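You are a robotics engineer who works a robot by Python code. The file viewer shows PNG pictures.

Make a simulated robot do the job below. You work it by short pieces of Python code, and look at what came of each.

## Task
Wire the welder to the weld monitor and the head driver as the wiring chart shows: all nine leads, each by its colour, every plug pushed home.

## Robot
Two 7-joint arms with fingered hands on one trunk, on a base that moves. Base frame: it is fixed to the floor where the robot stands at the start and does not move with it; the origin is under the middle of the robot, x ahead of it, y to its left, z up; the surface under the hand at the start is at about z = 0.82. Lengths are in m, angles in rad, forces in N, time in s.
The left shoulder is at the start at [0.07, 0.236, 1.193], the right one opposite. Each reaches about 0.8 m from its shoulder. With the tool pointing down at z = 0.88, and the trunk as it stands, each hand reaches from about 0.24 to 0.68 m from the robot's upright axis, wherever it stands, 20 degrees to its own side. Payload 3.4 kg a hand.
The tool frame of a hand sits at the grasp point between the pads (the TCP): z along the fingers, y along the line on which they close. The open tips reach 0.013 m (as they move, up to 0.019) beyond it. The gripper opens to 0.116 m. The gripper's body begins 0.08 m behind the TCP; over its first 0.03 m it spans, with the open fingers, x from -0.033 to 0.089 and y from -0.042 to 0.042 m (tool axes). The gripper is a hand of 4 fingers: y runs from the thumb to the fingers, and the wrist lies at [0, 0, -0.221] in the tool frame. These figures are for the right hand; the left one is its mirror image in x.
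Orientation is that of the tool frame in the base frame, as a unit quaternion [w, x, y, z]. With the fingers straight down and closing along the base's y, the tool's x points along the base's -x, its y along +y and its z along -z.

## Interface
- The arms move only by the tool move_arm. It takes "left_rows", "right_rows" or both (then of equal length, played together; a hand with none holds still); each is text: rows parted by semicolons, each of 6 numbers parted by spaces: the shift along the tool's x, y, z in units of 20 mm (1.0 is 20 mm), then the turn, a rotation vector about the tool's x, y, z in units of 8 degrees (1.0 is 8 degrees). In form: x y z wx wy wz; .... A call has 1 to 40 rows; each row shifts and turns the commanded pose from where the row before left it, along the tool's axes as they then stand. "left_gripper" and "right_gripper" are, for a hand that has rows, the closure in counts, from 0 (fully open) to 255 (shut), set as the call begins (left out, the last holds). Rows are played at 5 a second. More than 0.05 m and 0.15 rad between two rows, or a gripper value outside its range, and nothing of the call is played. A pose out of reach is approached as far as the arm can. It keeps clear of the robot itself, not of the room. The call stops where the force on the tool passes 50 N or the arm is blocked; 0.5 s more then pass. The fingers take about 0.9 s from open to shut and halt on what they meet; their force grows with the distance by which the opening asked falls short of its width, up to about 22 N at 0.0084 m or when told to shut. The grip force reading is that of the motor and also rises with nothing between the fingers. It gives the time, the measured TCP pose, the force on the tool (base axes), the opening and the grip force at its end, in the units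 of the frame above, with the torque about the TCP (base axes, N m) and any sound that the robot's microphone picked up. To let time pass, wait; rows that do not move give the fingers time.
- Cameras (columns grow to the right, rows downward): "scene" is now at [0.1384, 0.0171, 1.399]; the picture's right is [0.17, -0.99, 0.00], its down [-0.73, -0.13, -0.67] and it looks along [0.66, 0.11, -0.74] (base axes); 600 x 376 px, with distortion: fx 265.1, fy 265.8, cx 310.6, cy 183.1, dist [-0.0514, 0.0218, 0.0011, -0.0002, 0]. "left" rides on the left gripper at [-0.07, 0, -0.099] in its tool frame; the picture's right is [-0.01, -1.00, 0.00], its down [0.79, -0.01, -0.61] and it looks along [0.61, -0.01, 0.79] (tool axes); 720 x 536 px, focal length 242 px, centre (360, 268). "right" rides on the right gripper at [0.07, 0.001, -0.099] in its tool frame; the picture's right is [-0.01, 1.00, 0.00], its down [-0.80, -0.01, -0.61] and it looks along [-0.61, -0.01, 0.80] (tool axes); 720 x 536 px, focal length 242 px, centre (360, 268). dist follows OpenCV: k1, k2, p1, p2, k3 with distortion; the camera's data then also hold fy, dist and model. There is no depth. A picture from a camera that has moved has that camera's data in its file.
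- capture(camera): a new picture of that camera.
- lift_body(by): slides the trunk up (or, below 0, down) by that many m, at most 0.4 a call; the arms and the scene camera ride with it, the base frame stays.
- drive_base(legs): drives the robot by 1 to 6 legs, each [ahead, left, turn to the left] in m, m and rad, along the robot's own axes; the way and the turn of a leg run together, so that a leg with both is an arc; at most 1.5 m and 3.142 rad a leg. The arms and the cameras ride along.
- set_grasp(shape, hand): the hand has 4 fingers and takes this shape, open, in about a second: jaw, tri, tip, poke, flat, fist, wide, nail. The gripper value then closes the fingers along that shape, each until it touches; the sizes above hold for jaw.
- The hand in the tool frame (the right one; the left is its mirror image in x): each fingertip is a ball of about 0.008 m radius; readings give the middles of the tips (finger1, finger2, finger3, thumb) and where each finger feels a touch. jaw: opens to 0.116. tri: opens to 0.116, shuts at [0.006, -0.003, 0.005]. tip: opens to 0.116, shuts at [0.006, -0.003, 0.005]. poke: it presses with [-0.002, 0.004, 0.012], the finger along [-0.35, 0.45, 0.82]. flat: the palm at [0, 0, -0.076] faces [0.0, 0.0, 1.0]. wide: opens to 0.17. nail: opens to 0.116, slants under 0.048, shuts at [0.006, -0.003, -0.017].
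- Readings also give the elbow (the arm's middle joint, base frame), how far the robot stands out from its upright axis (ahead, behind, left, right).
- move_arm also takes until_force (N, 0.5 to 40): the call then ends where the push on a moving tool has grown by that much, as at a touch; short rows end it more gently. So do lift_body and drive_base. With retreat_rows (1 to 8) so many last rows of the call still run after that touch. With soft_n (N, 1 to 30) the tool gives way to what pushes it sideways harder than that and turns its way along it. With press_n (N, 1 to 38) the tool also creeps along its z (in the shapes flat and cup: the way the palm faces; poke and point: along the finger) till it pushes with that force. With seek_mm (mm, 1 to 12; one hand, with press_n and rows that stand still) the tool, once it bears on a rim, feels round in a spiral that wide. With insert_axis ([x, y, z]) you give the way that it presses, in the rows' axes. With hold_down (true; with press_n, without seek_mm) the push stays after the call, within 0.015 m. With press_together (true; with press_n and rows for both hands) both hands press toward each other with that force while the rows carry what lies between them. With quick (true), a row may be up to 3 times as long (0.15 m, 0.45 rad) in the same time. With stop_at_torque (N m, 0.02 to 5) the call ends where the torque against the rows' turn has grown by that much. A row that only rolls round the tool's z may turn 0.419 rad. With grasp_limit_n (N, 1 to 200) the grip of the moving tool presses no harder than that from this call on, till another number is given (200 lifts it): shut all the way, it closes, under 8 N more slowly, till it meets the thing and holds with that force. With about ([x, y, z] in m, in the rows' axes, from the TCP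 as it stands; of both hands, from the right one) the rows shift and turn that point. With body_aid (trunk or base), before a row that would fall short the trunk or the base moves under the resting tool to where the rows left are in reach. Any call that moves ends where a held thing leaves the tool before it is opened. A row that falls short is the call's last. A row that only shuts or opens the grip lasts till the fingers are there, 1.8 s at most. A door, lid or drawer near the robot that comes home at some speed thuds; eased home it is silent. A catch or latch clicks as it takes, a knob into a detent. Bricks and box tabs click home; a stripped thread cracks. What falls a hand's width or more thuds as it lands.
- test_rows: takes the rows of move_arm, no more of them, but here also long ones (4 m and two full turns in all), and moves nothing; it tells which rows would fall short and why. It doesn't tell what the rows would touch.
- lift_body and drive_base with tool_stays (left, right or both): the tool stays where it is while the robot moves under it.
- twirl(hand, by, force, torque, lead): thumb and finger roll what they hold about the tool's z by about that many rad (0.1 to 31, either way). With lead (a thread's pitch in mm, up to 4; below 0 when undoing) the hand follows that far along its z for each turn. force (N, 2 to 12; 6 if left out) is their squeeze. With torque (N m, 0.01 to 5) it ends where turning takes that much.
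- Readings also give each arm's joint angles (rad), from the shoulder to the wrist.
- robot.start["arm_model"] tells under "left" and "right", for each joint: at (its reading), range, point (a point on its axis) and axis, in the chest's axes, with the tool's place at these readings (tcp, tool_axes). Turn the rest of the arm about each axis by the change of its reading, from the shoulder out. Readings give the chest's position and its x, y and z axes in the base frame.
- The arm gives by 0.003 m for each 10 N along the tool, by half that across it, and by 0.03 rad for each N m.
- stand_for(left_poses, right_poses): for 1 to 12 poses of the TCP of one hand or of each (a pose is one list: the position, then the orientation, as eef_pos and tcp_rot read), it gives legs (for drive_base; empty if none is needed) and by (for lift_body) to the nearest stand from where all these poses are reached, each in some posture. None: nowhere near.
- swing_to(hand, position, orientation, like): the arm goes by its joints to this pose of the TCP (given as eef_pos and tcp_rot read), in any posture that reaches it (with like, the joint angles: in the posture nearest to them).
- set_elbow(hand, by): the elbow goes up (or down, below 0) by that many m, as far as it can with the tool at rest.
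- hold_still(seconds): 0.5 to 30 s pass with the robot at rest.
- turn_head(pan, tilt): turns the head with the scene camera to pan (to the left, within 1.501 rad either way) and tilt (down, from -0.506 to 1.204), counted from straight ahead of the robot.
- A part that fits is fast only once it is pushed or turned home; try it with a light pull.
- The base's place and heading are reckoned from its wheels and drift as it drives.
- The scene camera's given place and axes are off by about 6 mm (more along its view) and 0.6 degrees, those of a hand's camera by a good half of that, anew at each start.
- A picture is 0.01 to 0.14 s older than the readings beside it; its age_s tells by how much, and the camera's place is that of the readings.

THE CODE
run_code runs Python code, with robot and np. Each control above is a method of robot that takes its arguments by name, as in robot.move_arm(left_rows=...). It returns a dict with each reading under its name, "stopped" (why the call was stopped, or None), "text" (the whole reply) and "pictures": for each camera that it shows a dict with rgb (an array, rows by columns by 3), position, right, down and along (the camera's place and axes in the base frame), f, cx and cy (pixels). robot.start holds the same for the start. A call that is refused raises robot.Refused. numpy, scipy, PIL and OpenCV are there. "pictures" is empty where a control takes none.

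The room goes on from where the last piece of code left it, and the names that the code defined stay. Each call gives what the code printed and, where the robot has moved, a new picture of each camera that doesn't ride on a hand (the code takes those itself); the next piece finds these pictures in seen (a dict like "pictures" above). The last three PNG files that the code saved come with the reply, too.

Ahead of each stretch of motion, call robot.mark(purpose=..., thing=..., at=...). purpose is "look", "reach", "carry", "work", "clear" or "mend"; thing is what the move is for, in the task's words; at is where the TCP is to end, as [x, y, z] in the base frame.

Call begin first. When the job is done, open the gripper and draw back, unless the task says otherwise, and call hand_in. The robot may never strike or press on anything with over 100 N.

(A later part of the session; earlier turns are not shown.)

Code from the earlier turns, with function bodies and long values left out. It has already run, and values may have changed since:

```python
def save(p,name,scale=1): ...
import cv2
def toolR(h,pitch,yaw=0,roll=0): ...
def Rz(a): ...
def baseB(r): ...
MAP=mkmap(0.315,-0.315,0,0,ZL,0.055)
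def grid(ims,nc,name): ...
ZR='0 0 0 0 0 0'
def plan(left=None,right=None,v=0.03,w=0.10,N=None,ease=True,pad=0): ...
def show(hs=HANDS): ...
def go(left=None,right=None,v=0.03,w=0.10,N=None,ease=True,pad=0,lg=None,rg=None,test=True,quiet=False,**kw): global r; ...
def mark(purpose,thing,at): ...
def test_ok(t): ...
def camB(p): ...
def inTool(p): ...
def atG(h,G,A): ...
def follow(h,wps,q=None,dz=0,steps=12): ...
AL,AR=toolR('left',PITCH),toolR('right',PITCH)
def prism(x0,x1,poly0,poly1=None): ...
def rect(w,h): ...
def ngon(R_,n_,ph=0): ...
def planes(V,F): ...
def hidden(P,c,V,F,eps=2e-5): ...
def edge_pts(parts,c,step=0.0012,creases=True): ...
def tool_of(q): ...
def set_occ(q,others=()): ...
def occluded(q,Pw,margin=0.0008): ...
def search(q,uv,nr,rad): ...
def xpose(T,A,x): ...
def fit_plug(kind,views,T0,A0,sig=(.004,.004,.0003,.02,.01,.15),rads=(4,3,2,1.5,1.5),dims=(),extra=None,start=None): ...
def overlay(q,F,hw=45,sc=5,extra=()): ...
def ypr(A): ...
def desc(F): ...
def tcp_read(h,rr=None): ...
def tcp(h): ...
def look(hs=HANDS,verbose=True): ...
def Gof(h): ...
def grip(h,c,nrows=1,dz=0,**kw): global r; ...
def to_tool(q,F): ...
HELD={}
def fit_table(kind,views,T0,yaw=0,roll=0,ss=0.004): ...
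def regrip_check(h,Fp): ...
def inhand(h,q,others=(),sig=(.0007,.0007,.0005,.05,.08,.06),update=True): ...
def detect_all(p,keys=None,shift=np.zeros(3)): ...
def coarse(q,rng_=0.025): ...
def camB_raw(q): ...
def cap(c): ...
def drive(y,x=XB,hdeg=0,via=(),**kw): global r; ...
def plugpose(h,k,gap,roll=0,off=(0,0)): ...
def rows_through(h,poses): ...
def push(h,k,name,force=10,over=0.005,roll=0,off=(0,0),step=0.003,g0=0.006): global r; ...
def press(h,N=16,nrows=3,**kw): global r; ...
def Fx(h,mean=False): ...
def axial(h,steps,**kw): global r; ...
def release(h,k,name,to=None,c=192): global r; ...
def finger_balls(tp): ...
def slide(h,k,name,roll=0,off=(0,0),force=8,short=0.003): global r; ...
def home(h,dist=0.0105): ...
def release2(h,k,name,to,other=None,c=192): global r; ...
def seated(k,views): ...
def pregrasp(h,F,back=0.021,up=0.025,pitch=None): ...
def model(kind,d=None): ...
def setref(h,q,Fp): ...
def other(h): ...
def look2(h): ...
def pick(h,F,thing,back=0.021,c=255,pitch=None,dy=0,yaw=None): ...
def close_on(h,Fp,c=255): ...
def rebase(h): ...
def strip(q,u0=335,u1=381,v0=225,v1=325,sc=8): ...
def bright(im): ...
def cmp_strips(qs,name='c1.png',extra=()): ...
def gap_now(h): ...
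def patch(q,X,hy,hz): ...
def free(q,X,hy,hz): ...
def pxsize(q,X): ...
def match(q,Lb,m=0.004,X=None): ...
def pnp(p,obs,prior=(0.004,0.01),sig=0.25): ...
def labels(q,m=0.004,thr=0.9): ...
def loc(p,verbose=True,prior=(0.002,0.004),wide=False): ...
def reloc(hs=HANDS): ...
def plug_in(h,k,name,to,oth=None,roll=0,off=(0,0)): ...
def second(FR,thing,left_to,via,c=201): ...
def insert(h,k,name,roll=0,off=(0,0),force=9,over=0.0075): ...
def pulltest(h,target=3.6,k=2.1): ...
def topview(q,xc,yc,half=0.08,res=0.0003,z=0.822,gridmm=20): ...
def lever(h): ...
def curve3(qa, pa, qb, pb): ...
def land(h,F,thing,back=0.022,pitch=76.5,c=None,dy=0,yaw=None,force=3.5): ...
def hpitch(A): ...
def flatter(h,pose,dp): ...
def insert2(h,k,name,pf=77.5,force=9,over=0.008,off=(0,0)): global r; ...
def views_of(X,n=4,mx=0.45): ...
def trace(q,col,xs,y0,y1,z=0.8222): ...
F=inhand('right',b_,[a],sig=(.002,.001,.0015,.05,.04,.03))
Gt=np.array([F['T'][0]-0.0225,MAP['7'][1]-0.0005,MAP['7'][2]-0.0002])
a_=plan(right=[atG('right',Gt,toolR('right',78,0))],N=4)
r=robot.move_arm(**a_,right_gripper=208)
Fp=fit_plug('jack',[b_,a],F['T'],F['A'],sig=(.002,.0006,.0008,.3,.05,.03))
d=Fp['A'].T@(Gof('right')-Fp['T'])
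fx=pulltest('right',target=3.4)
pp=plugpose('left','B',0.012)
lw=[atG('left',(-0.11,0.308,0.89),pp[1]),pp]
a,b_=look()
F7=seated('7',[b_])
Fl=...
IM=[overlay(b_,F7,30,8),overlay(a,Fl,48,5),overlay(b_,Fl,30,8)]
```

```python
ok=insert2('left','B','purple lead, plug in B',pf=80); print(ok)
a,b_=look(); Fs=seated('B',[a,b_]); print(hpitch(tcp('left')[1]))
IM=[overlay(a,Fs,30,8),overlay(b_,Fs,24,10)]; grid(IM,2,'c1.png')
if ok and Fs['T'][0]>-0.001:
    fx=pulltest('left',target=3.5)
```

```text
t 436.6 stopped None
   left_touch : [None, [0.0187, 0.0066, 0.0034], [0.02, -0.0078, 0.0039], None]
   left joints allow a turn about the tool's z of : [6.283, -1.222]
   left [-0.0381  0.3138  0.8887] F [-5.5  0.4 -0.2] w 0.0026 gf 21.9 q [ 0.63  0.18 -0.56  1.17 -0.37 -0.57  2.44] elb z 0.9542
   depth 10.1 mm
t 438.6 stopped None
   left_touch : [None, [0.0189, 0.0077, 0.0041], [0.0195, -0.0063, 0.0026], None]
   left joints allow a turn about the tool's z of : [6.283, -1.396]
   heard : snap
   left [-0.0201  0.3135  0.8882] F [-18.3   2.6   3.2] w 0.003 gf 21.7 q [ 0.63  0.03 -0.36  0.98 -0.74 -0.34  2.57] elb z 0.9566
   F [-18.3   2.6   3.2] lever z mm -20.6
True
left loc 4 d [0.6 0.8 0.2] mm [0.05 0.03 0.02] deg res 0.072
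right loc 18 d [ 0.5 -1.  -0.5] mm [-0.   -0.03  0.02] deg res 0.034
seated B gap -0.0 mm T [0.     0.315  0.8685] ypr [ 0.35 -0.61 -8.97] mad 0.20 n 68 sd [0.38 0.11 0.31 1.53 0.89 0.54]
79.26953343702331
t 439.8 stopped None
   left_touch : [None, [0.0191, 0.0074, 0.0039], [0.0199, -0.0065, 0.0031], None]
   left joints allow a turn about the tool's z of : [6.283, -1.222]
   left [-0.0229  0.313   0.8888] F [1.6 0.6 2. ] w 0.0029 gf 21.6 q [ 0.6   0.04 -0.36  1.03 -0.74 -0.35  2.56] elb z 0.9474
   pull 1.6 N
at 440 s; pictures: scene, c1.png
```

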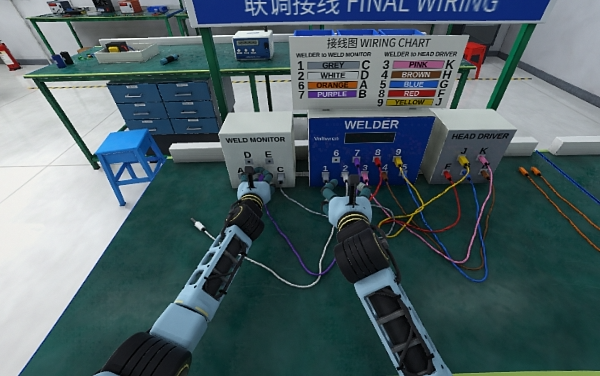

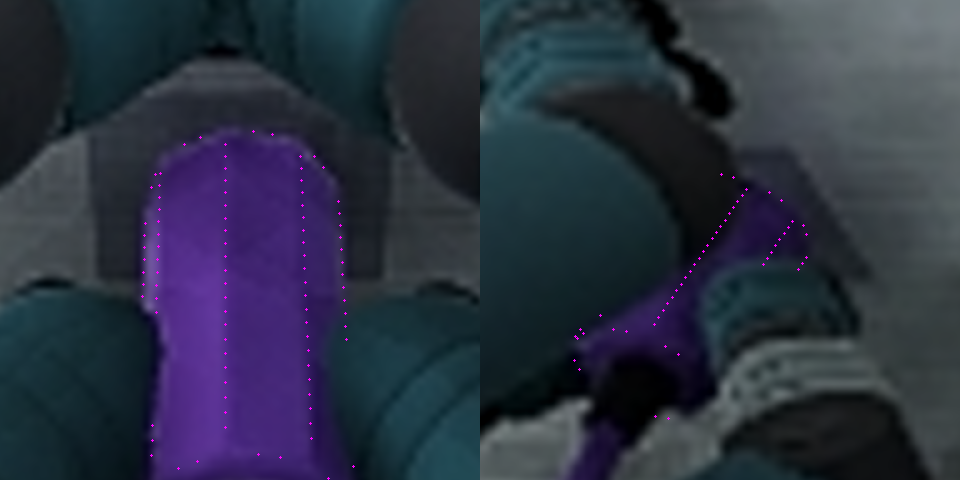

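```python
YB=-0.583; dy=YB-baseB(r)[1]
lw=[atG('left',(-0.09,0.316,0.895),AL),atG('left',(-0.19,-0.40-dy,0.95),toolR('left',70,0))]
rw=[atG('right',(-0.17,-0.583-dy,0.95),toolR('right',70,0))]
release2('left','B','purple lead, plug in B',lw,rw,c=200)
a,b_=look(); FB=seated('B',[a,b_]); grid([overlay(a,FB,30,8),overlay(b_,FB,30,8)],2,'c1.png'); save(a,'l.png',1.5); lW=a
mark("reach","orange lead",atG('right',(-0.09,-0.583,0.83),AR)[0])
drive(YB)
reloc(['left']); show()
a,b_=look(); save(b_,'r.png',2)
for x,l_ in trace(b_,'orange',np.arange(0.0,-0.2,-0.02),-0.65,-0.52): print(round(x,3),[float(y) for y in l_])
OR=fit_table('dc',[b_],(0.064,-0.606),0); OL=fit_table('dc',[b_],(0.064,-0.561),0); print(desc(OL)); print(desc(OR))
```

```text
t 444.1 stopped None
   left joints allow a turn about the tool's z of : [6.283, -1.396]
   right joints allow a turn about the tool's z of : [0.0, -6.283]
   left [-0.1879  0.3499  0.9686] F [-0.  -0.1  1.2] w 0.0251 gf 0.0 q [ 0.21  0.41 -0.39  2.11 -0.16 -1.06  2.21] elb z 0.9155
   right [-0.168   0.1672  0.9702] F [ 0.  -0.4  0.4] w 0.025 gf 0.0 q [ 0.41 -0.14 -0.66  1.68 -0.62 -1.12  2.28] elb z 0.9242
left loc 17 d [-0.3 -0.5  0.7] mm [-0.05  0.07 -0.07] deg res 0.04
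right loc 20 d [ 0.6  0.8 -1.3] mm [0.02 0.04 0.04] deg res 0.036
seated B gap -0.2 mm T [0.0002 0.315  0.8684] ypr [  0.39  -0.46 -10.12] mad 0.25 n 193 sd [0.36 0.17 0.23 1.67 0.7  0.54]
drive None [-0.7878 -0.5847  1.0884] {}
left loc 9 d [  0.7 -12.2  -0.4] mm [ 0.03 -0.   -0.91] deg res 0.041
B shift [  6.7189 -16.46  ] -0.91 base [-0.7902 -0.5886  0.1803]
t 449.2 stopped None
   left [-0.1994 -0.392   0.9676] F [0.4 0.4 0. ] w 0.0251 gf 0.1 q [ 0.21  0.41 -0.39  2.1  -0.16 -1.06  2.21] elb z 0.9157
   right [-0.1738 -0.5752  0.97  ] F [0.6 0.3 0.2] w 0.025 gf 0.0 q [ 0.44 -0.11 -0.7   1.68 -0.6  -1.14  2.32] elb z 0.9256
left loc 9 d [-0.  -0.  -0.4] mm [ 0.03 -0.   -0.01] deg res 0.041
right loc 4 d [ 0.7 -2.5 -2.1] mm [ 0.05 -0.    0.11] deg res 0.016
0.0 [-0.6063, -0.5623]
-0.02 [-0.607, -0.5638]
-0.04 [-0.6058, -0.5649]
-0.06 [-0.6044, -0.5644]
-0.08 [-0.6059, -0.5613]
-0.1 [-0.5619]
-0.12 [-0.5603]
-0.14 [-0.6131, -0.5578]
-0.16 [-0.6136, -0.5595]
-0.18 [-0.6127, -0.5574]
T [ 0.0639 -0.562   0.8267] ypr [1.03 0.01 0.21] mad 0.39 n 121 sd [0.65 0.23 0.2  1.07 0.23 0.78]
T [ 0.0645 -0.6058  0.8267] ypr [0.91 0.01 0.27] mad 0.19 n 119 sd [0.64 0.22 0.2  1.07 0.23 0.75]
at 449 s; pictures: scene, c1.png, l.png, r.png
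```

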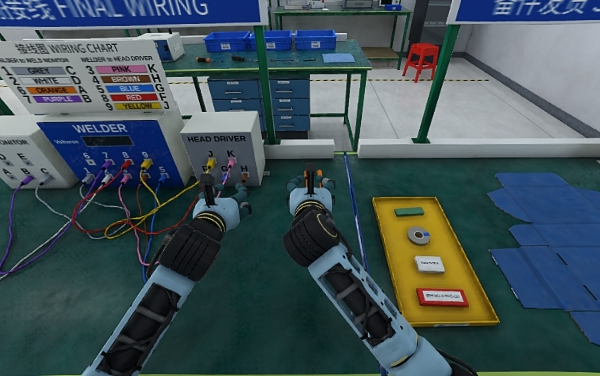

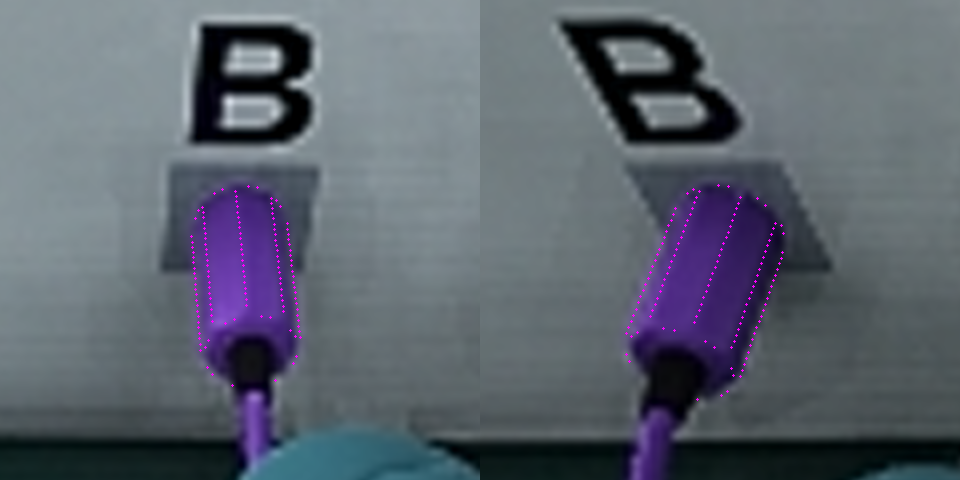

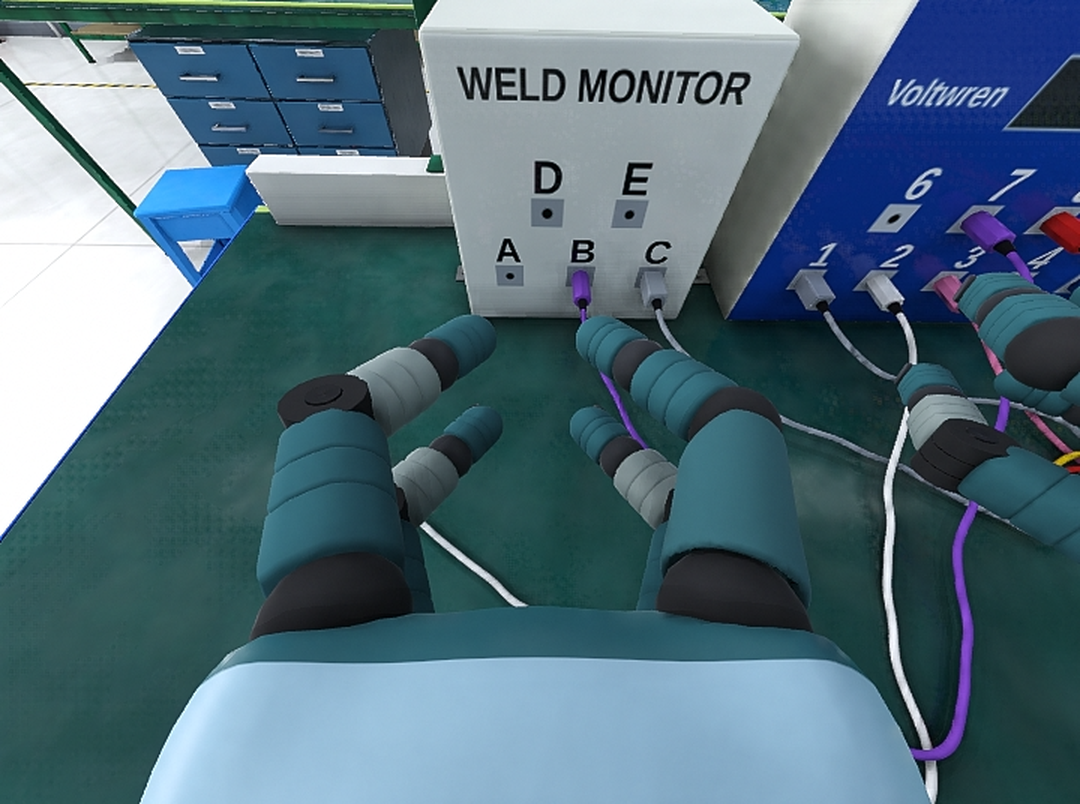

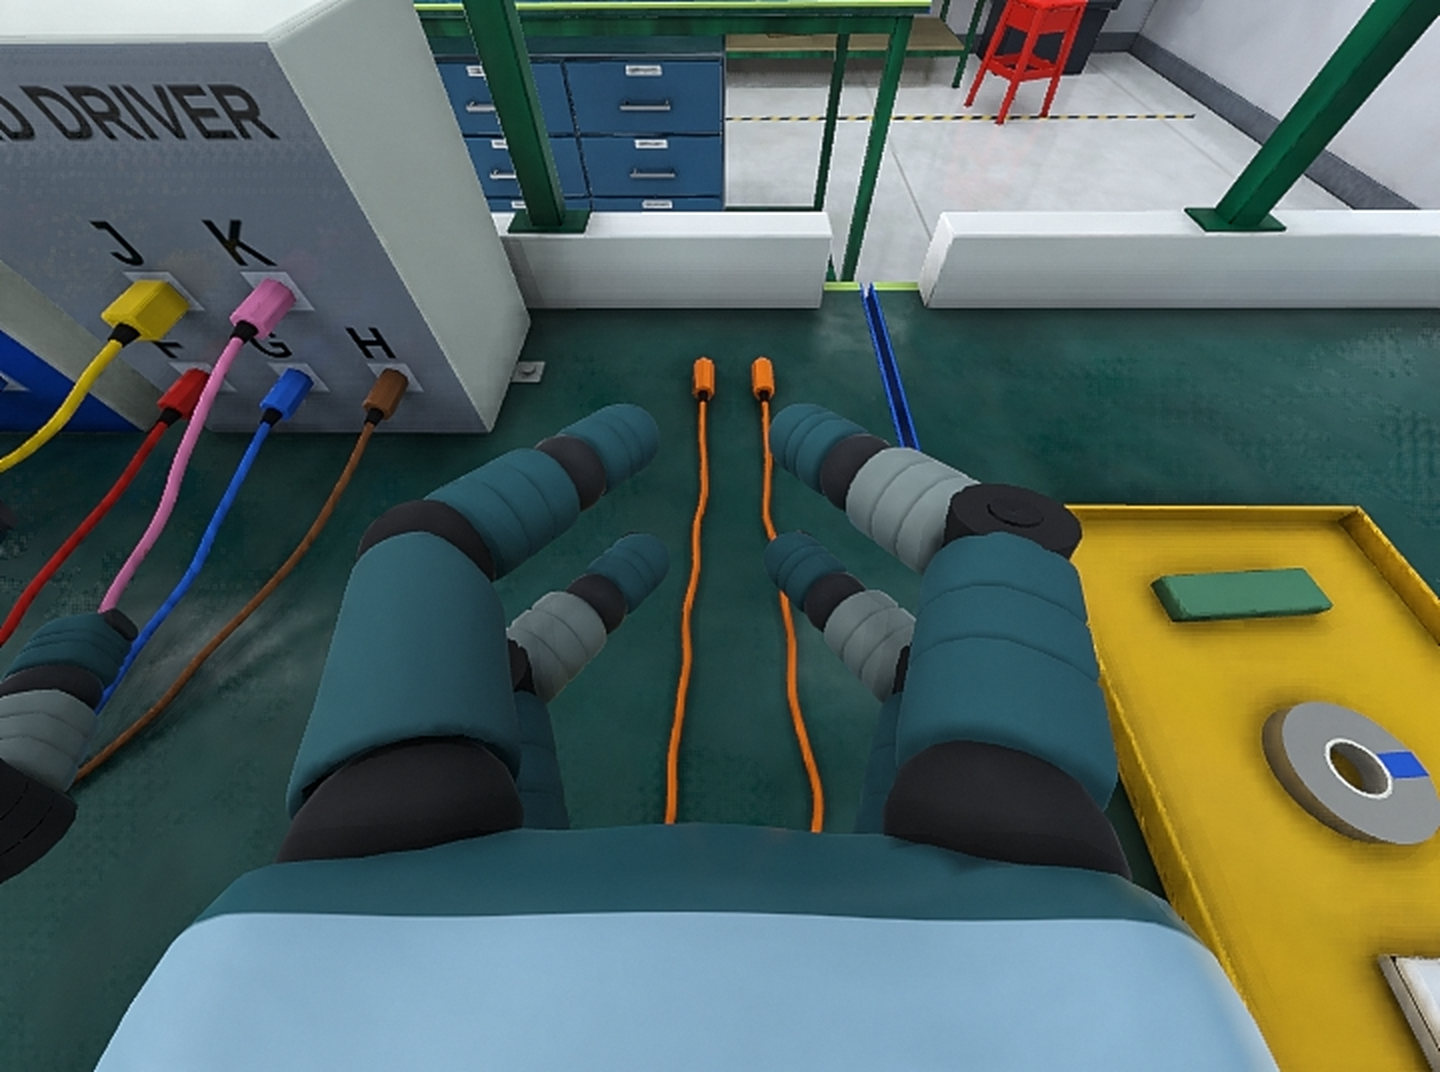

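```python
A=toolR('right',72,0); yc=-0.5836
wp=[atG('right',(-0.10,yc,0.875),A),atG('right',(-0.08,yc,0.84),A),atG('right',(-0.08,yc,0.83),A),atG('right',(-0.15,yc,0.83),A),atG('right',(-0.22,yc,0.83),A),atG('right',(-0.16,-0.60,0.865),A),atG('right',(-0.098,-0.606,0.827),toolR('right',76,0))]
follow('right',wp)
print(robot.test_rows(**plan(right=wp,v=0.03))['text'][:600])
wl=[atG('left',(-0.12,-0.55,0.88),AL),atG('left',(-0.098,-0.561,0.827),toolR('left',76,0))]
follow('left',wl)
```

```text
right [ 0.59 -0.14 -0.65  1.15 -0.72 -0.79  2.6 ] 0.0 elbow [-0.554 -0.765  0.95 ] wrist [-0.31  -0.584  0.963]
right [ 0.67 -0.18 -0.65  0.89 -0.84 -0.67  2.78] 0.0 elbow [-0.54  -0.754  0.966] wrist [-0.29  -0.584  0.928]
right [ 0.67 -0.19 -0.66  0.84 -0.87 -0.65  2.84] 0.0 elbow [-0.539 -0.752  0.968] wrist [-0.29  -0.584  0.918]
right [ 0.41 -0.09 -0.71  1.28 -0.84 -0.81  2.7 ] 0.0 elbow [-0.594 -0.779  0.921] wrist [-0.36  -0.584  0.918]
right [ 0.21 -0.01 -0.78  1.57 -0.89 -0.92  2.66] 0.0 elbow [-0.646 -0.798  0.898] wrist [-0.43  -0.584  0.918]
right [ 0.37 -0.03 -0.69  1.48 -0.72 -0.89  2.55] 0.0 elbow [-0.601 -0.794  0.915] wrist [-0.37  -0.6    0.953]
right [ 0.55 -0.1  -0.68  1.03 -0.96 -0.65  2.89] 0.0 elbow [-0.562 -0.777  0.941] wrist [-0.313 -0.606  0.9  ]
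every row is in reach
right fingertips at the last pose, as now bent (base frame): [[0.364, 0.453, 0.864], [0.372, 0.457, 0.827], [0.388, 0.418, 0.827], [0.378, 0.415, 0.864]]
left [ 0.45 -0.04 -0.62  1.37 -0.72 -0.77  2.54] 0.0 elbow [-0.584 -0.378  0.926] wrist [-0.334 -0.55   0.957]
left [ 0.53 -0.12 -0.63  1.04 -0.98 -0.62  2.85] 0.0 elbow [-0.568 -0.398  0.939] wrist [-0.313 -0.561  0.9  ]
at 449 s; pictures: scene
```

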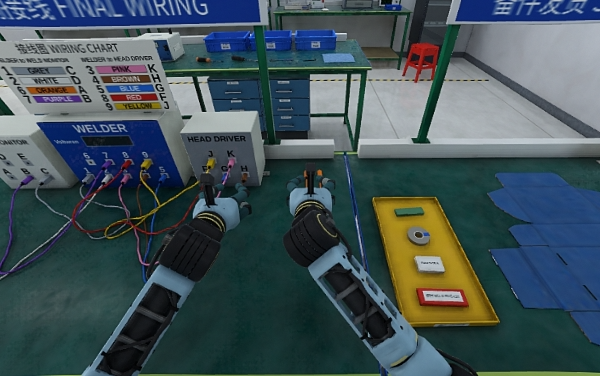

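```python
mark("reach","orange lead, its two strands",wp[2][0])
go(right=[atG('right',(-0.10,yc,0.875),A),atG('right',(-0.082,yc,0.842),A)],v=0.02)
a,b_=look()
tr=trace(b_,'orange',[-0.05,-0.06,-0.11,-0.12],-0.65,-0.52); print([(x,[float(y) for y in l_]) for x,l_ in tr], Gof('right'))
yc2=np.mean([np.mean(l_) for x,l_ in tr if len(l_)==2]); print(yc2)
assert abs(yc2-yc)<0.005
go(right=[atG('right',(-0.082,yc2+0.0005,0.827),A)],v=0.004,ease=False,until_force=3.5)
a,b_=look(); save(b_,'r.png',2); print(Gof('right'))
```

```text
t 451.2 stopped None
   right joints allow a turn about the tool's z of : [0.175, -6.283]
   right [-0.0822 -0.5824  0.8616] F [-0.   1.3 -0.3] w 0.025 gf 0.0 q [ 0.64 -0.18 -0.65  0.96 -0.83 -0.7   2.75] elb z 0.9612
left loc 9 d [ 0.6 -1.2  1.6] mm [-0.02 -0.09  0.1 ] deg res 0.033
right no landmarks
[(-0.05, [-0.6033, -0.563]), (-0.06, [-0.6024, -0.5626]), (-0.11, [-0.608, -0.5595]), (-0.12, [-0.6085, -0.5583])] [-0.0833 -0.5825  0.842 ]
-0.5831999999999999
t 452.9 stopped stopped in row 4 (right hand): the force on the tool changed by as much as was asked; the commanded pose now lies on the row's line, as far along as the tool got
   right joints allow a turn about the tool's z of : [0.175, -6.283]
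   stopped in row 4 (right hand) : the force on the tool changed by as much as was asked; the commanded pose now lies on the row's line, as far along as the tool got
   right [-0.0813 -0.5821  0.8502] F [-0.5 -1.   2.1] w 0.0245 gf 0.0 q [ 0.65 -0.18 -0.65  0.9  -0.86 -0.66  2.8 ] elb z 0.9619
left loc 9 d [ 0.7 -1.2  1.6] mm [-0.01 -0.07  0.09] deg res 0.03
right no landmarks
[-0.0825 -0.582   0.8306]
at 453 s; pictures: scene, r.png
```

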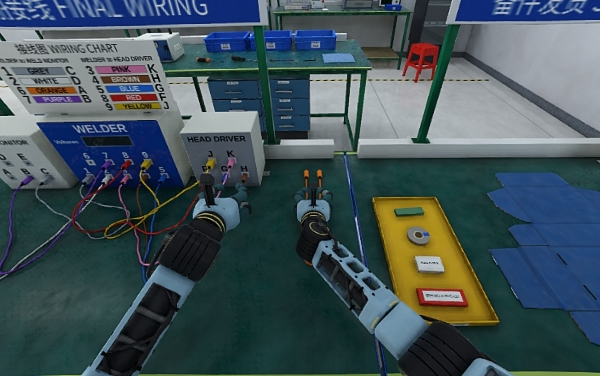

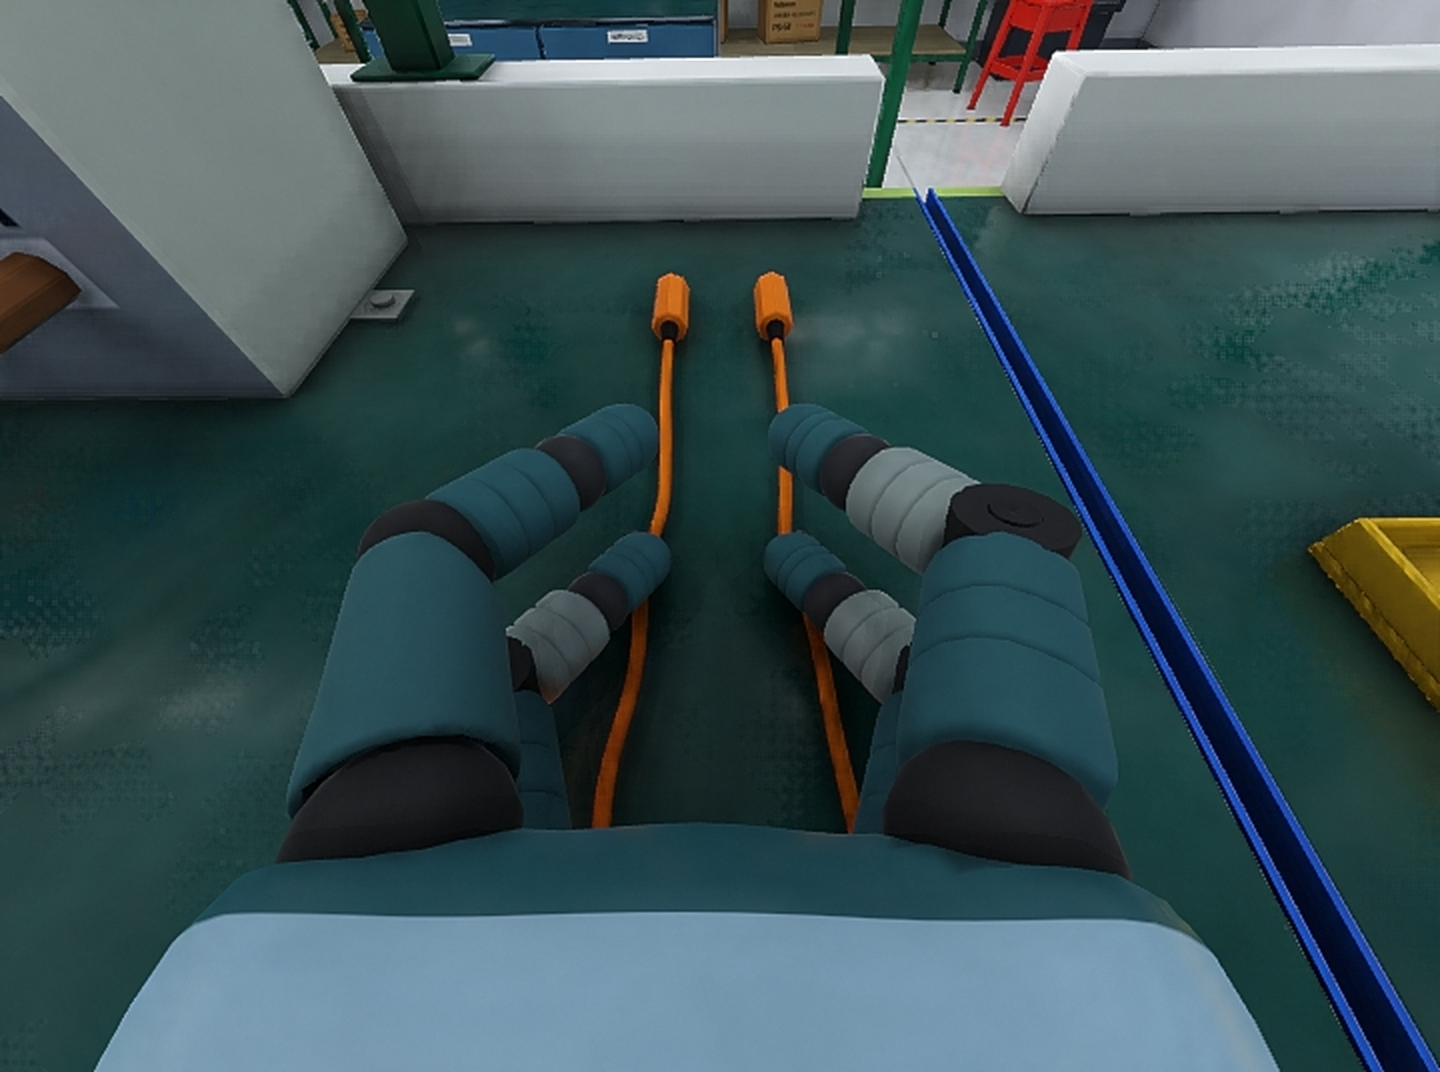

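```python
T,A=tcp('right'); tgt=T+[-0.145,0,0]
mark("work","orange lead, slid within reach",tgt)
a_=plan(right=[(tgt,A)],v=0.011)
ax=[float(v) for v in A.T@np.array([0,0,-1.0])]
try:
    r=robot.move_arm(**a_,press_n=4,insert_axis=ax); show(['right'])
except robot.Refused as e: print('refused',e)
a,b_=look(); save(b_,'r.png',2); print(Gof('right'))
```

```text
t 456.5 stopped None
   right joints allow a turn about the tool's z of : [0.349, -6.283]
   right [-0.2241 -0.5831  0.8497] F [ 1.9 -0.3  5.6] w 0.0254 gf 0.1 q [ 0.15 -0.04 -0.74  1.61 -0.92 -0.89  2.63] elb z 0.8921
left loc 9 d [ 0.6 -1.1  1.5] mm [-0.01 -0.08  0.1 ] deg res 0.032
right no landmarks
[-0.2252 -0.583   0.8301]
at 457 s; pictures: scene, r.png
```

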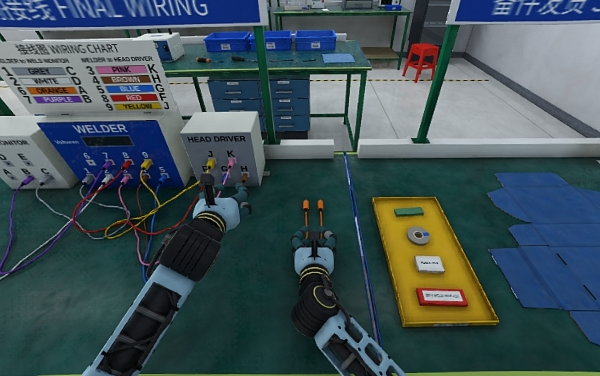

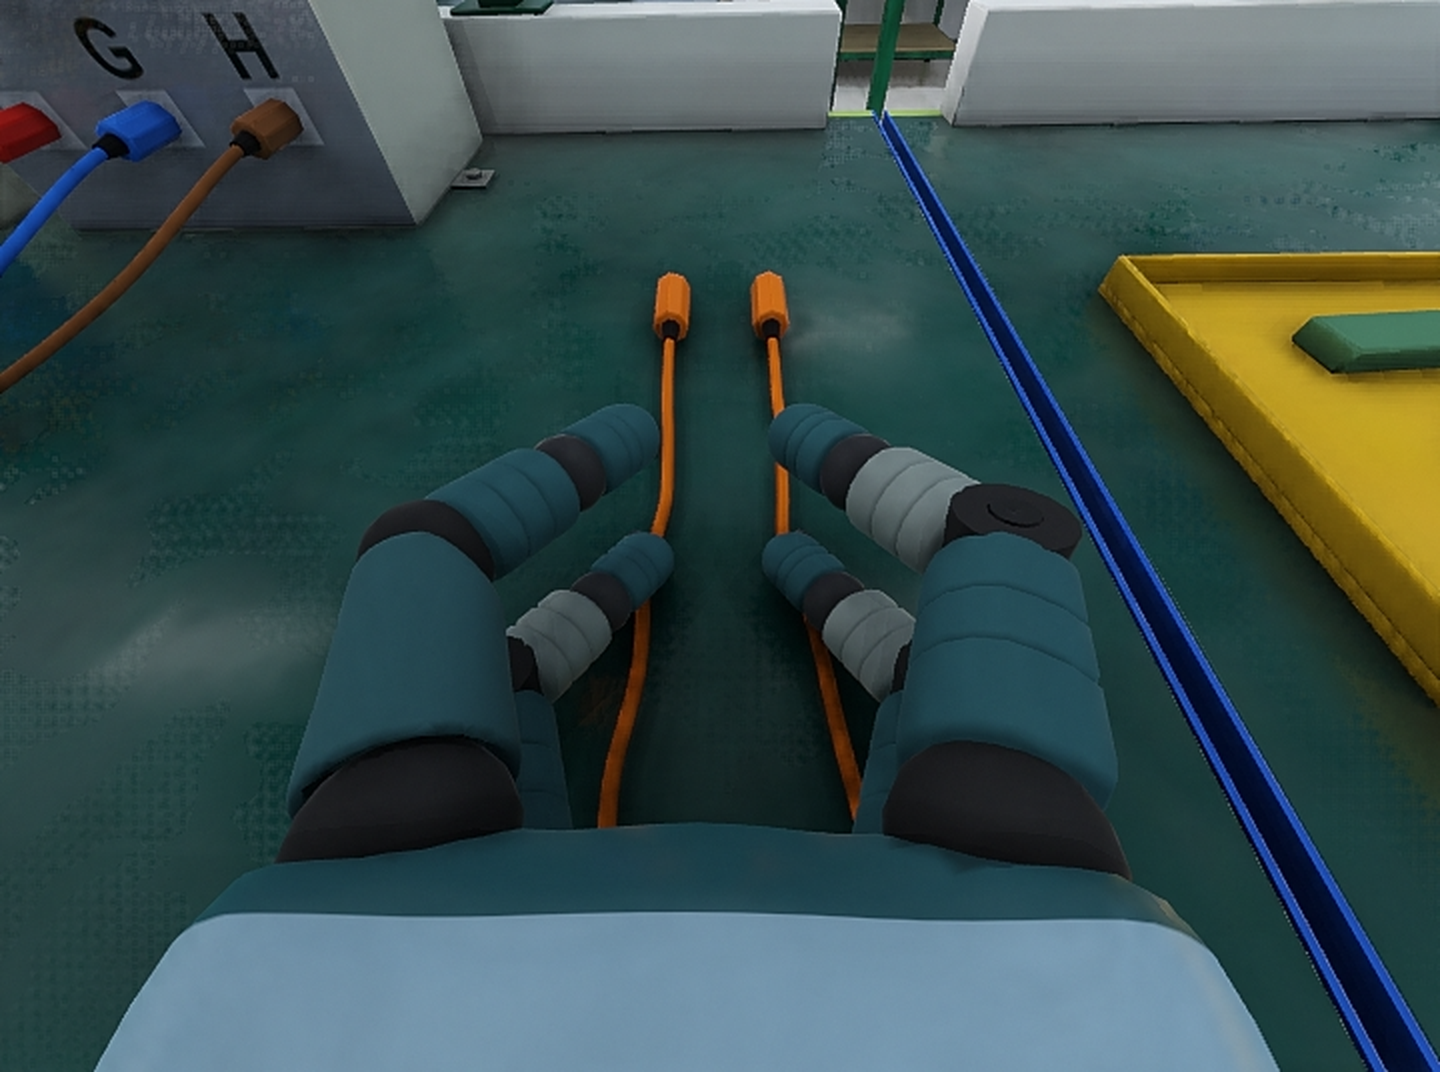

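```python
OR=fit_table('dc',[b_],(-0.079,-0.605),0); OL=fit_table('dc',[b_],(-0.079,-0.562),0); print(desc(OL)); print(desc(OR))
G0=Gof('right'); A0=tcp('right')[1]; pg=pregrasp('right',OR,0.02,0.024,76.5)
mark("reach","orange lead, first plug",pg[0])
go(right=[atG('right',G0+[0.002,0,0.022],A0),atG('right',(-0.15,-0.60,0.865),toolR('right',75,0)),pg],v=0.018,rg=207)
a,b_=look()
OR=fit_table('dc',[b_],OR['T'],ypr(OR['A'])[0]); print(desc(OR))
Ff=fit_plug('dc',[b_],OR['T'],OR['A'],sig=(.004,.004,.003,.3,.01,.1)); print('free',desc(Ff))
save(b_,'r.png',2); grid([overlay(b_,OR,48,5),overlay(b_,Ff,48,5)],2,'c1.png')
```

```text
T [-0.0817 -0.5609  0.8267] ypr [ 0.62 -0.01 -1.84] mad 0.31 n 100 sd [0.53 0.16 0.2  0.98 0.22 0.5 ]
T [-0.082  -0.6031  0.8267] ypr [ 0.11 -0.01  0.84] mad 0.24 n 110 sd [0.58 0.16 0.2  0.94 0.22 0.52]
t 459.2 stopped None
   right joints allow a turn about the tool's z of : [0.175, -6.283]
   right [-0.1088 -0.6035  0.8683] F [ 0.9 -0.  -0.7] w 0.0216 gf 0.0 q [ 0.47 -0.11 -0.61  1.2  -0.91 -0.69  2.71] elb z 0.929
left loc 9 d [ 0.7 -1.2  1.6] mm [-0.01 -0.08  0.1 ] deg res 0.035
right no landmarks
T [-0.0802 -0.6033  0.8267] ypr [-0.02  0.02  0.24] mad 0.23 n 93 sd [0.27 0.11 0.2  0.98 0.22 0.38]
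free T [-0.0811 -0.6033  0.8277] ypr [0.05 0.15 3.72] mad 0.27 n 106 sd [0.77 0.11 0.92 2.2  0.51 0.37]
at 459 s; pictures: scene, r.png, c1.png
```

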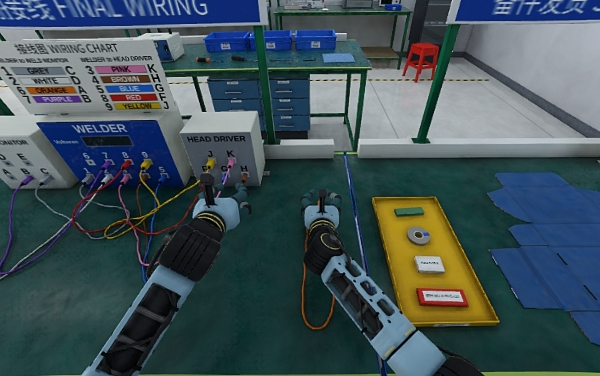

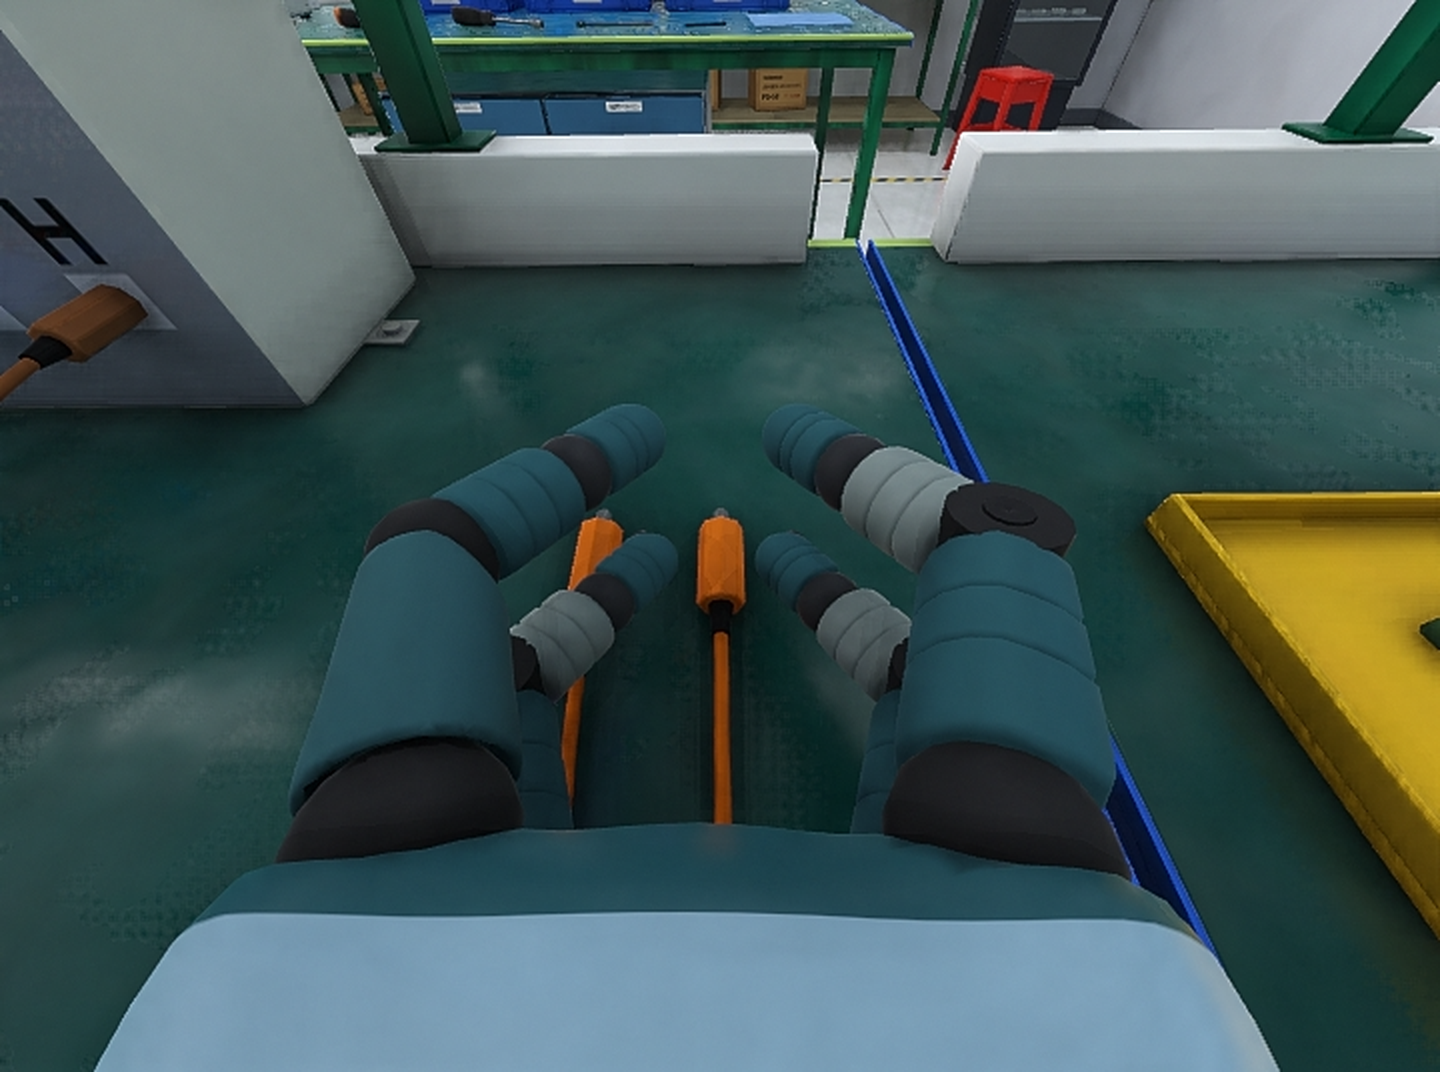

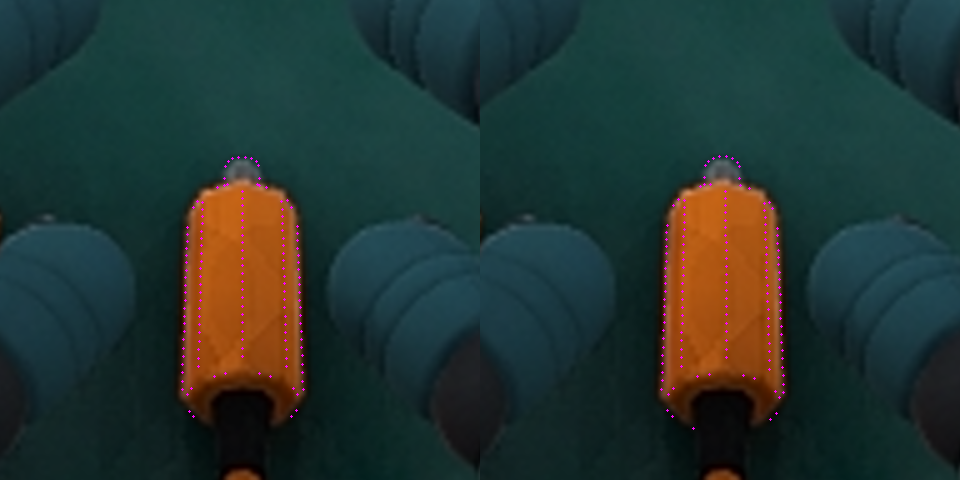

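```python
def land2(h,F,thing,back=0.0225,pitch=76.5,dy=0,zt=0.8258,force=3.0):
    yaw=ypr(F['A'])[0]; A=toolR(h,pitch,yaw); G=F['T']-F['A'][:,0]*back+F['A'][:,1]*dy; G[2]=zt
    mark("reach",thing,atG(h,G,A)[0])
    go(**{h:[atG(h,G+[0,0,0.014],A),atG(h,G,A)]},v=0.005,w=0.05,ease=False,until_force=force)
    q,o=look2(h); Fp=fit_table(F['kind'],[q],F['T'],yaw,ypr(F['A'])[2]); d=Rz(-np.radians(ypr(Fp['A'])[0]))@(Gof(h)-Fp['T'])
    Ff=fit_plug(F['kind'],[q],Fp['T'],Fp['A'],sig=(.004,.004,.003,.3,.01,.1)); d2=Rz(-np.radians(ypr(Ff['A'])[0]))@(Gof(h)-Ff['T'])
    print('table prior',(d*1000).round(1),desc(Fp)); print('free z',(d2*1000).round(1),desc(Ff)); return q,Fp,Ff,d,d2
q,Fp,Ff,d,d2=land2('right',OR,'orange lead, first plug',dy=-0.001)
save(q,'r.png',2); grid([overlay(q,Fp,48,5),overlay(q,Ff,48,5)],2,'c1.png')
```

```text
t 460.7 stopped None
   right_touch : [None, [-0.0245, 0.0193, 0.006], [-0.0265, -0.0187, 0.0062], None]
   right joints allow a turn about the tool's z of : [0.175, -6.283]
   right [-0.1026 -0.6034  0.8458] F [ 0.8 -0.9  1.8] w 0.0216 gf 0.0 q [ 0.49 -0.12 -0.62  1.08 -1.04 -0.63  2.87] elb z 0.9316
table prior [-23.2   0.6  -0.5] T [-0.0788 -0.604   0.8267] ypr [-0.1   0.01  0.14] mad 0.18 n 117 sd [0.29 0.1  0.19 0.79 0.22 0.32]
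free z [-24.1   0.6   0.3] T [-0.078  -0.604   0.8259] ypr [-0.08  0.13  0.07] mad 0.15 n 117 sd [0.57 0.1  0.59 1.08 0.52 0.31]
at 461 s; pictures: scene, r.png, c1.png
```

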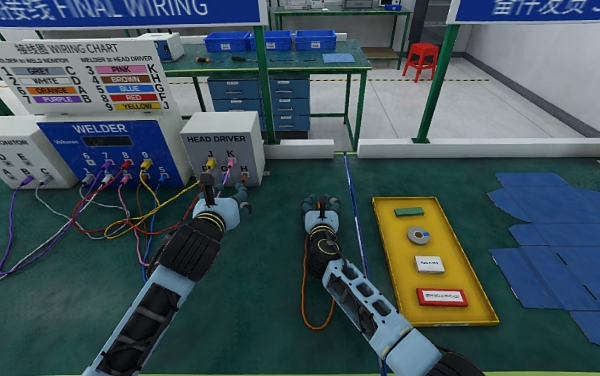

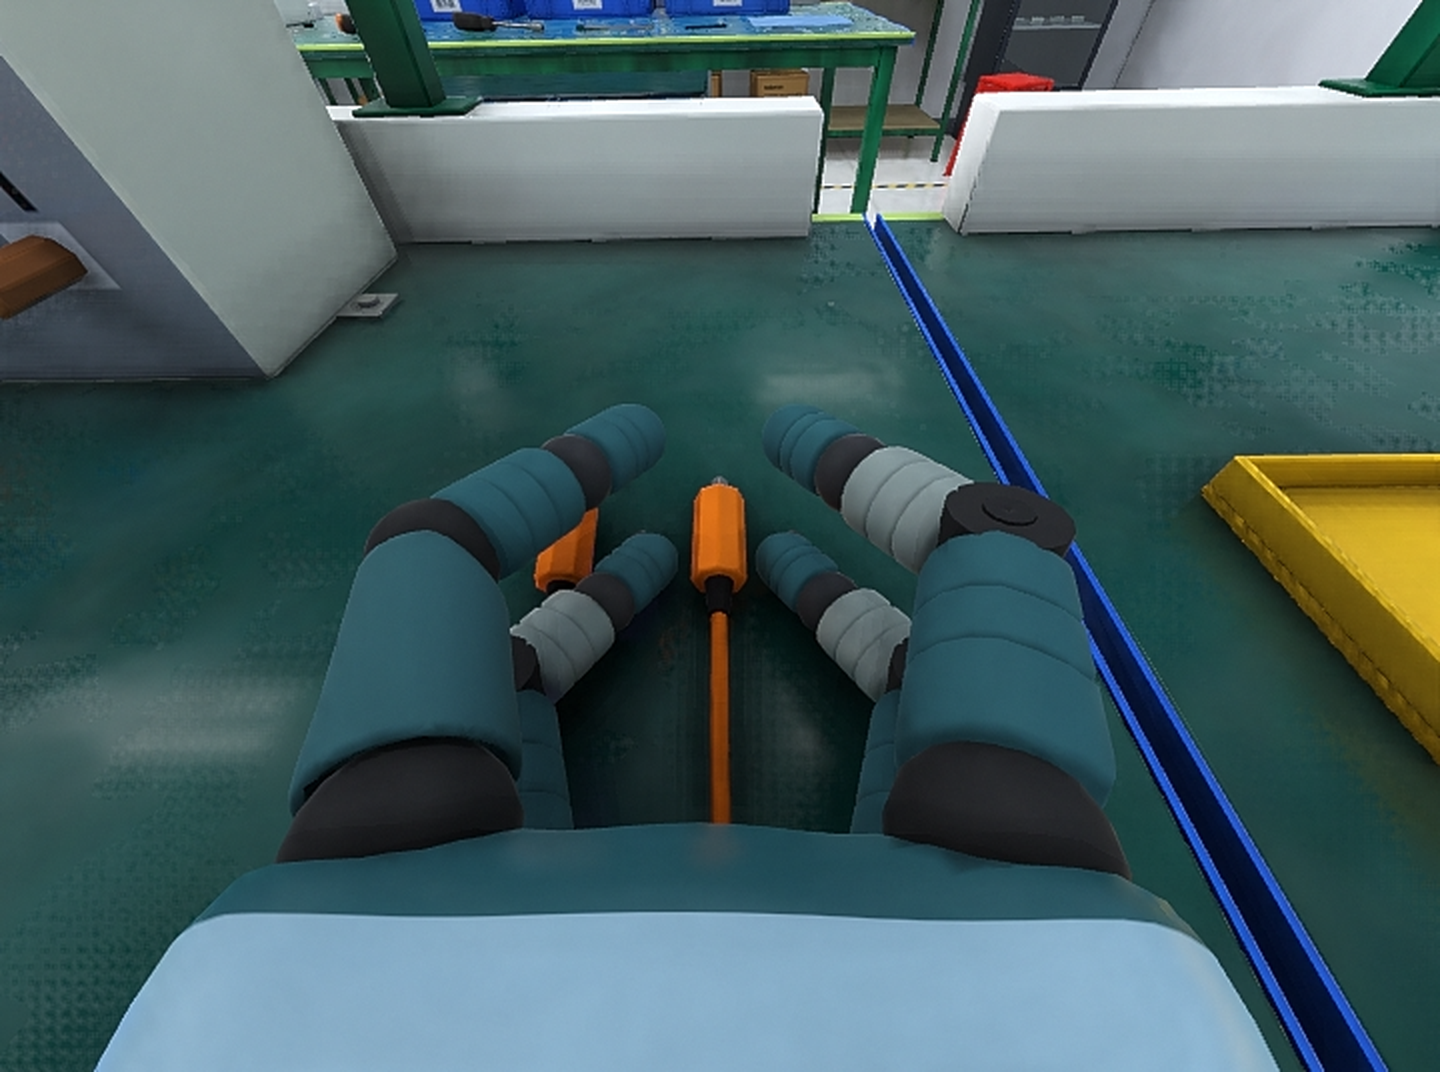

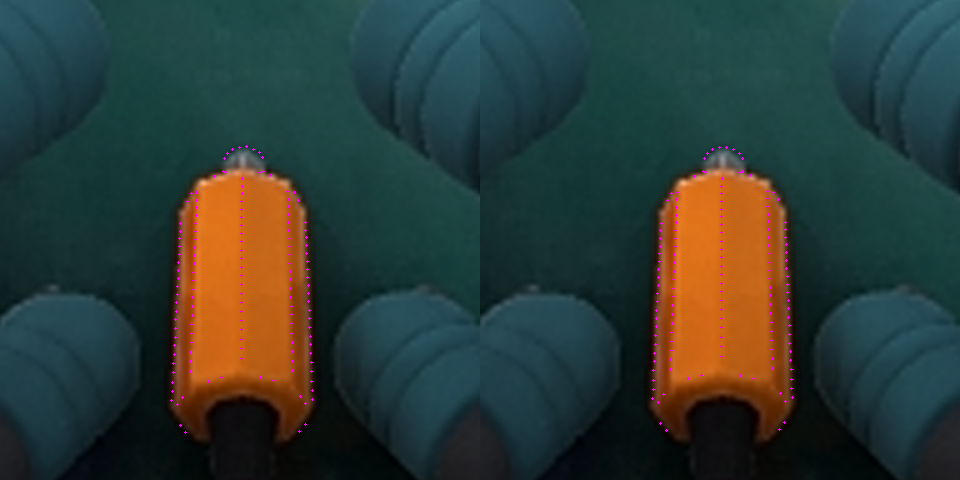

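```python
def close2(h,Fp):
    grip(h,255,3,dz=0.0002)
    q,o=look2(h); Fq=fit_plug(Fp['kind'],[q],Fp['T'],Fp['A'],sig=(.002,.003,.0005,.3,.012,.1)); print('ref',desc(Fq),(Fq['A'].T@(Gof(h)-Fq['T'])*1000).round(1))
    HELD[h]=dict(kind=Fp['kind'],ref=to_tool(q,Fq),cur=to_tool(q,Fq),q0=q,F0=Fq); return q,Fq
q,Fq=close2('right',Ff); IM=[overlay(q,Fq,48,5)]
G0=Gof('right'); A0=tcp('right')[1]
rw=[atG('right',G0+[-0.002,0,0.04],A0),atG('right',(-0.15,-0.68,0.93),AR),atG('right',(-0.17,-0.735,0.96),AR)]
OL['T']=np.array([-0.079,-0.5615,0.8267]); pg=pregrasp('left',OL,0.02,0.024,76.5)
lw=[atG('left',(-0.18,-0.435,0.94),toolR('left',72,0)),atG('left',(-0.125,-0.545,0.89),pg[1]),pg]
mark("reach","orange lead, second plug",pg[0])
go(lw,rw,v=0.018,lg=207)
a,b_=look()
OL=fit_table('dc',[a],OL['T'],0); print(desc(OL))
Fb=inhand('right',b_,[],sig=(.0005,.0005,.0003,.05,.03,.02),update=False)
save(a,'l.png',2); IM+=[overlay(a,OL,48,5),overlay(b_,Fb,48,5)]; grid(IM,3,'c1.png')
```

```text
t 462.6 stopped None
   left_mean force : [0.05, -0.06, -0.33]
   right_mean force : [0.15, 0.26, 2.24]
   right_touch : [None, [-0.019, 0.0078, 0.0049], [-0.0185, -0.0066, 0.0032], None]
   right joints allow a turn about the tool's z of : [0.175, -6.283]
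   right [-0.1024 -0.603   0.8456] F [-0.1  0.2  2.6] w 0.0 gf 22.0 q [ 0.49 -0.12 -0.61  1.07 -1.03 -0.63  2.87] elb z 0.9316
   tips [[0.0192, 0.007, 0.006], [-0.0184, 0.0125, 0.004], [-0.0194, -0.0116, 0.0037], [0.019, -0.0026, 0.0048]]
ref T [-0.0786 -0.603   0.8259] ypr [ 0.85  0.14 -7.36] mad 0.18 n 64 sd [0.43 0.13 0.42 1.58 0.63 0.63] [-23.3   0.4   0.1]
t 467.0 stopped None
   right_touch : [None, [-0.0179, 0.0078, 0.004], [-0.0187, -0.0071, 0.0046], None]
   left joints allow a turn about the tool's z of : [6.283, -0.349]
   right joints allow a turn about the tool's z of : [1.047, -6.283]
   left [-0.1042 -0.5607  0.8709] F [-0.2  0.2 -0.4] w 0.0225 gf 0.0 q [ 0.48 -0.1  -0.62  1.18 -0.9  -0.68  2.73] elb z 0.9307
   right [-0.1699 -0.7361  0.98  ] F [ 0.1 -0.2  0.5] w 0.0 gf 21.7 q [ 0.29  0.29 -0.46  1.98 -0.3  -0.97  2.23] elb z 0.9108
left no landmarks
right no landmarks
T [-0.08   -0.5628  0.8267] ypr [ 3.52  0.05 -0.35] mad 0.27 n 119 sd [0.26 0.11 0.2  0.92 0.22 0.36]
right tip [-137.5485 -734.7224  959.6814] shift in hand [-0.13  0.01  0.26] [-1.5 -0.6  0. ] ypr [ 1.2   1.51 -9.19] mad 0.22 n 59
at 467 s; pictures: scene, l.png, c1.png
```

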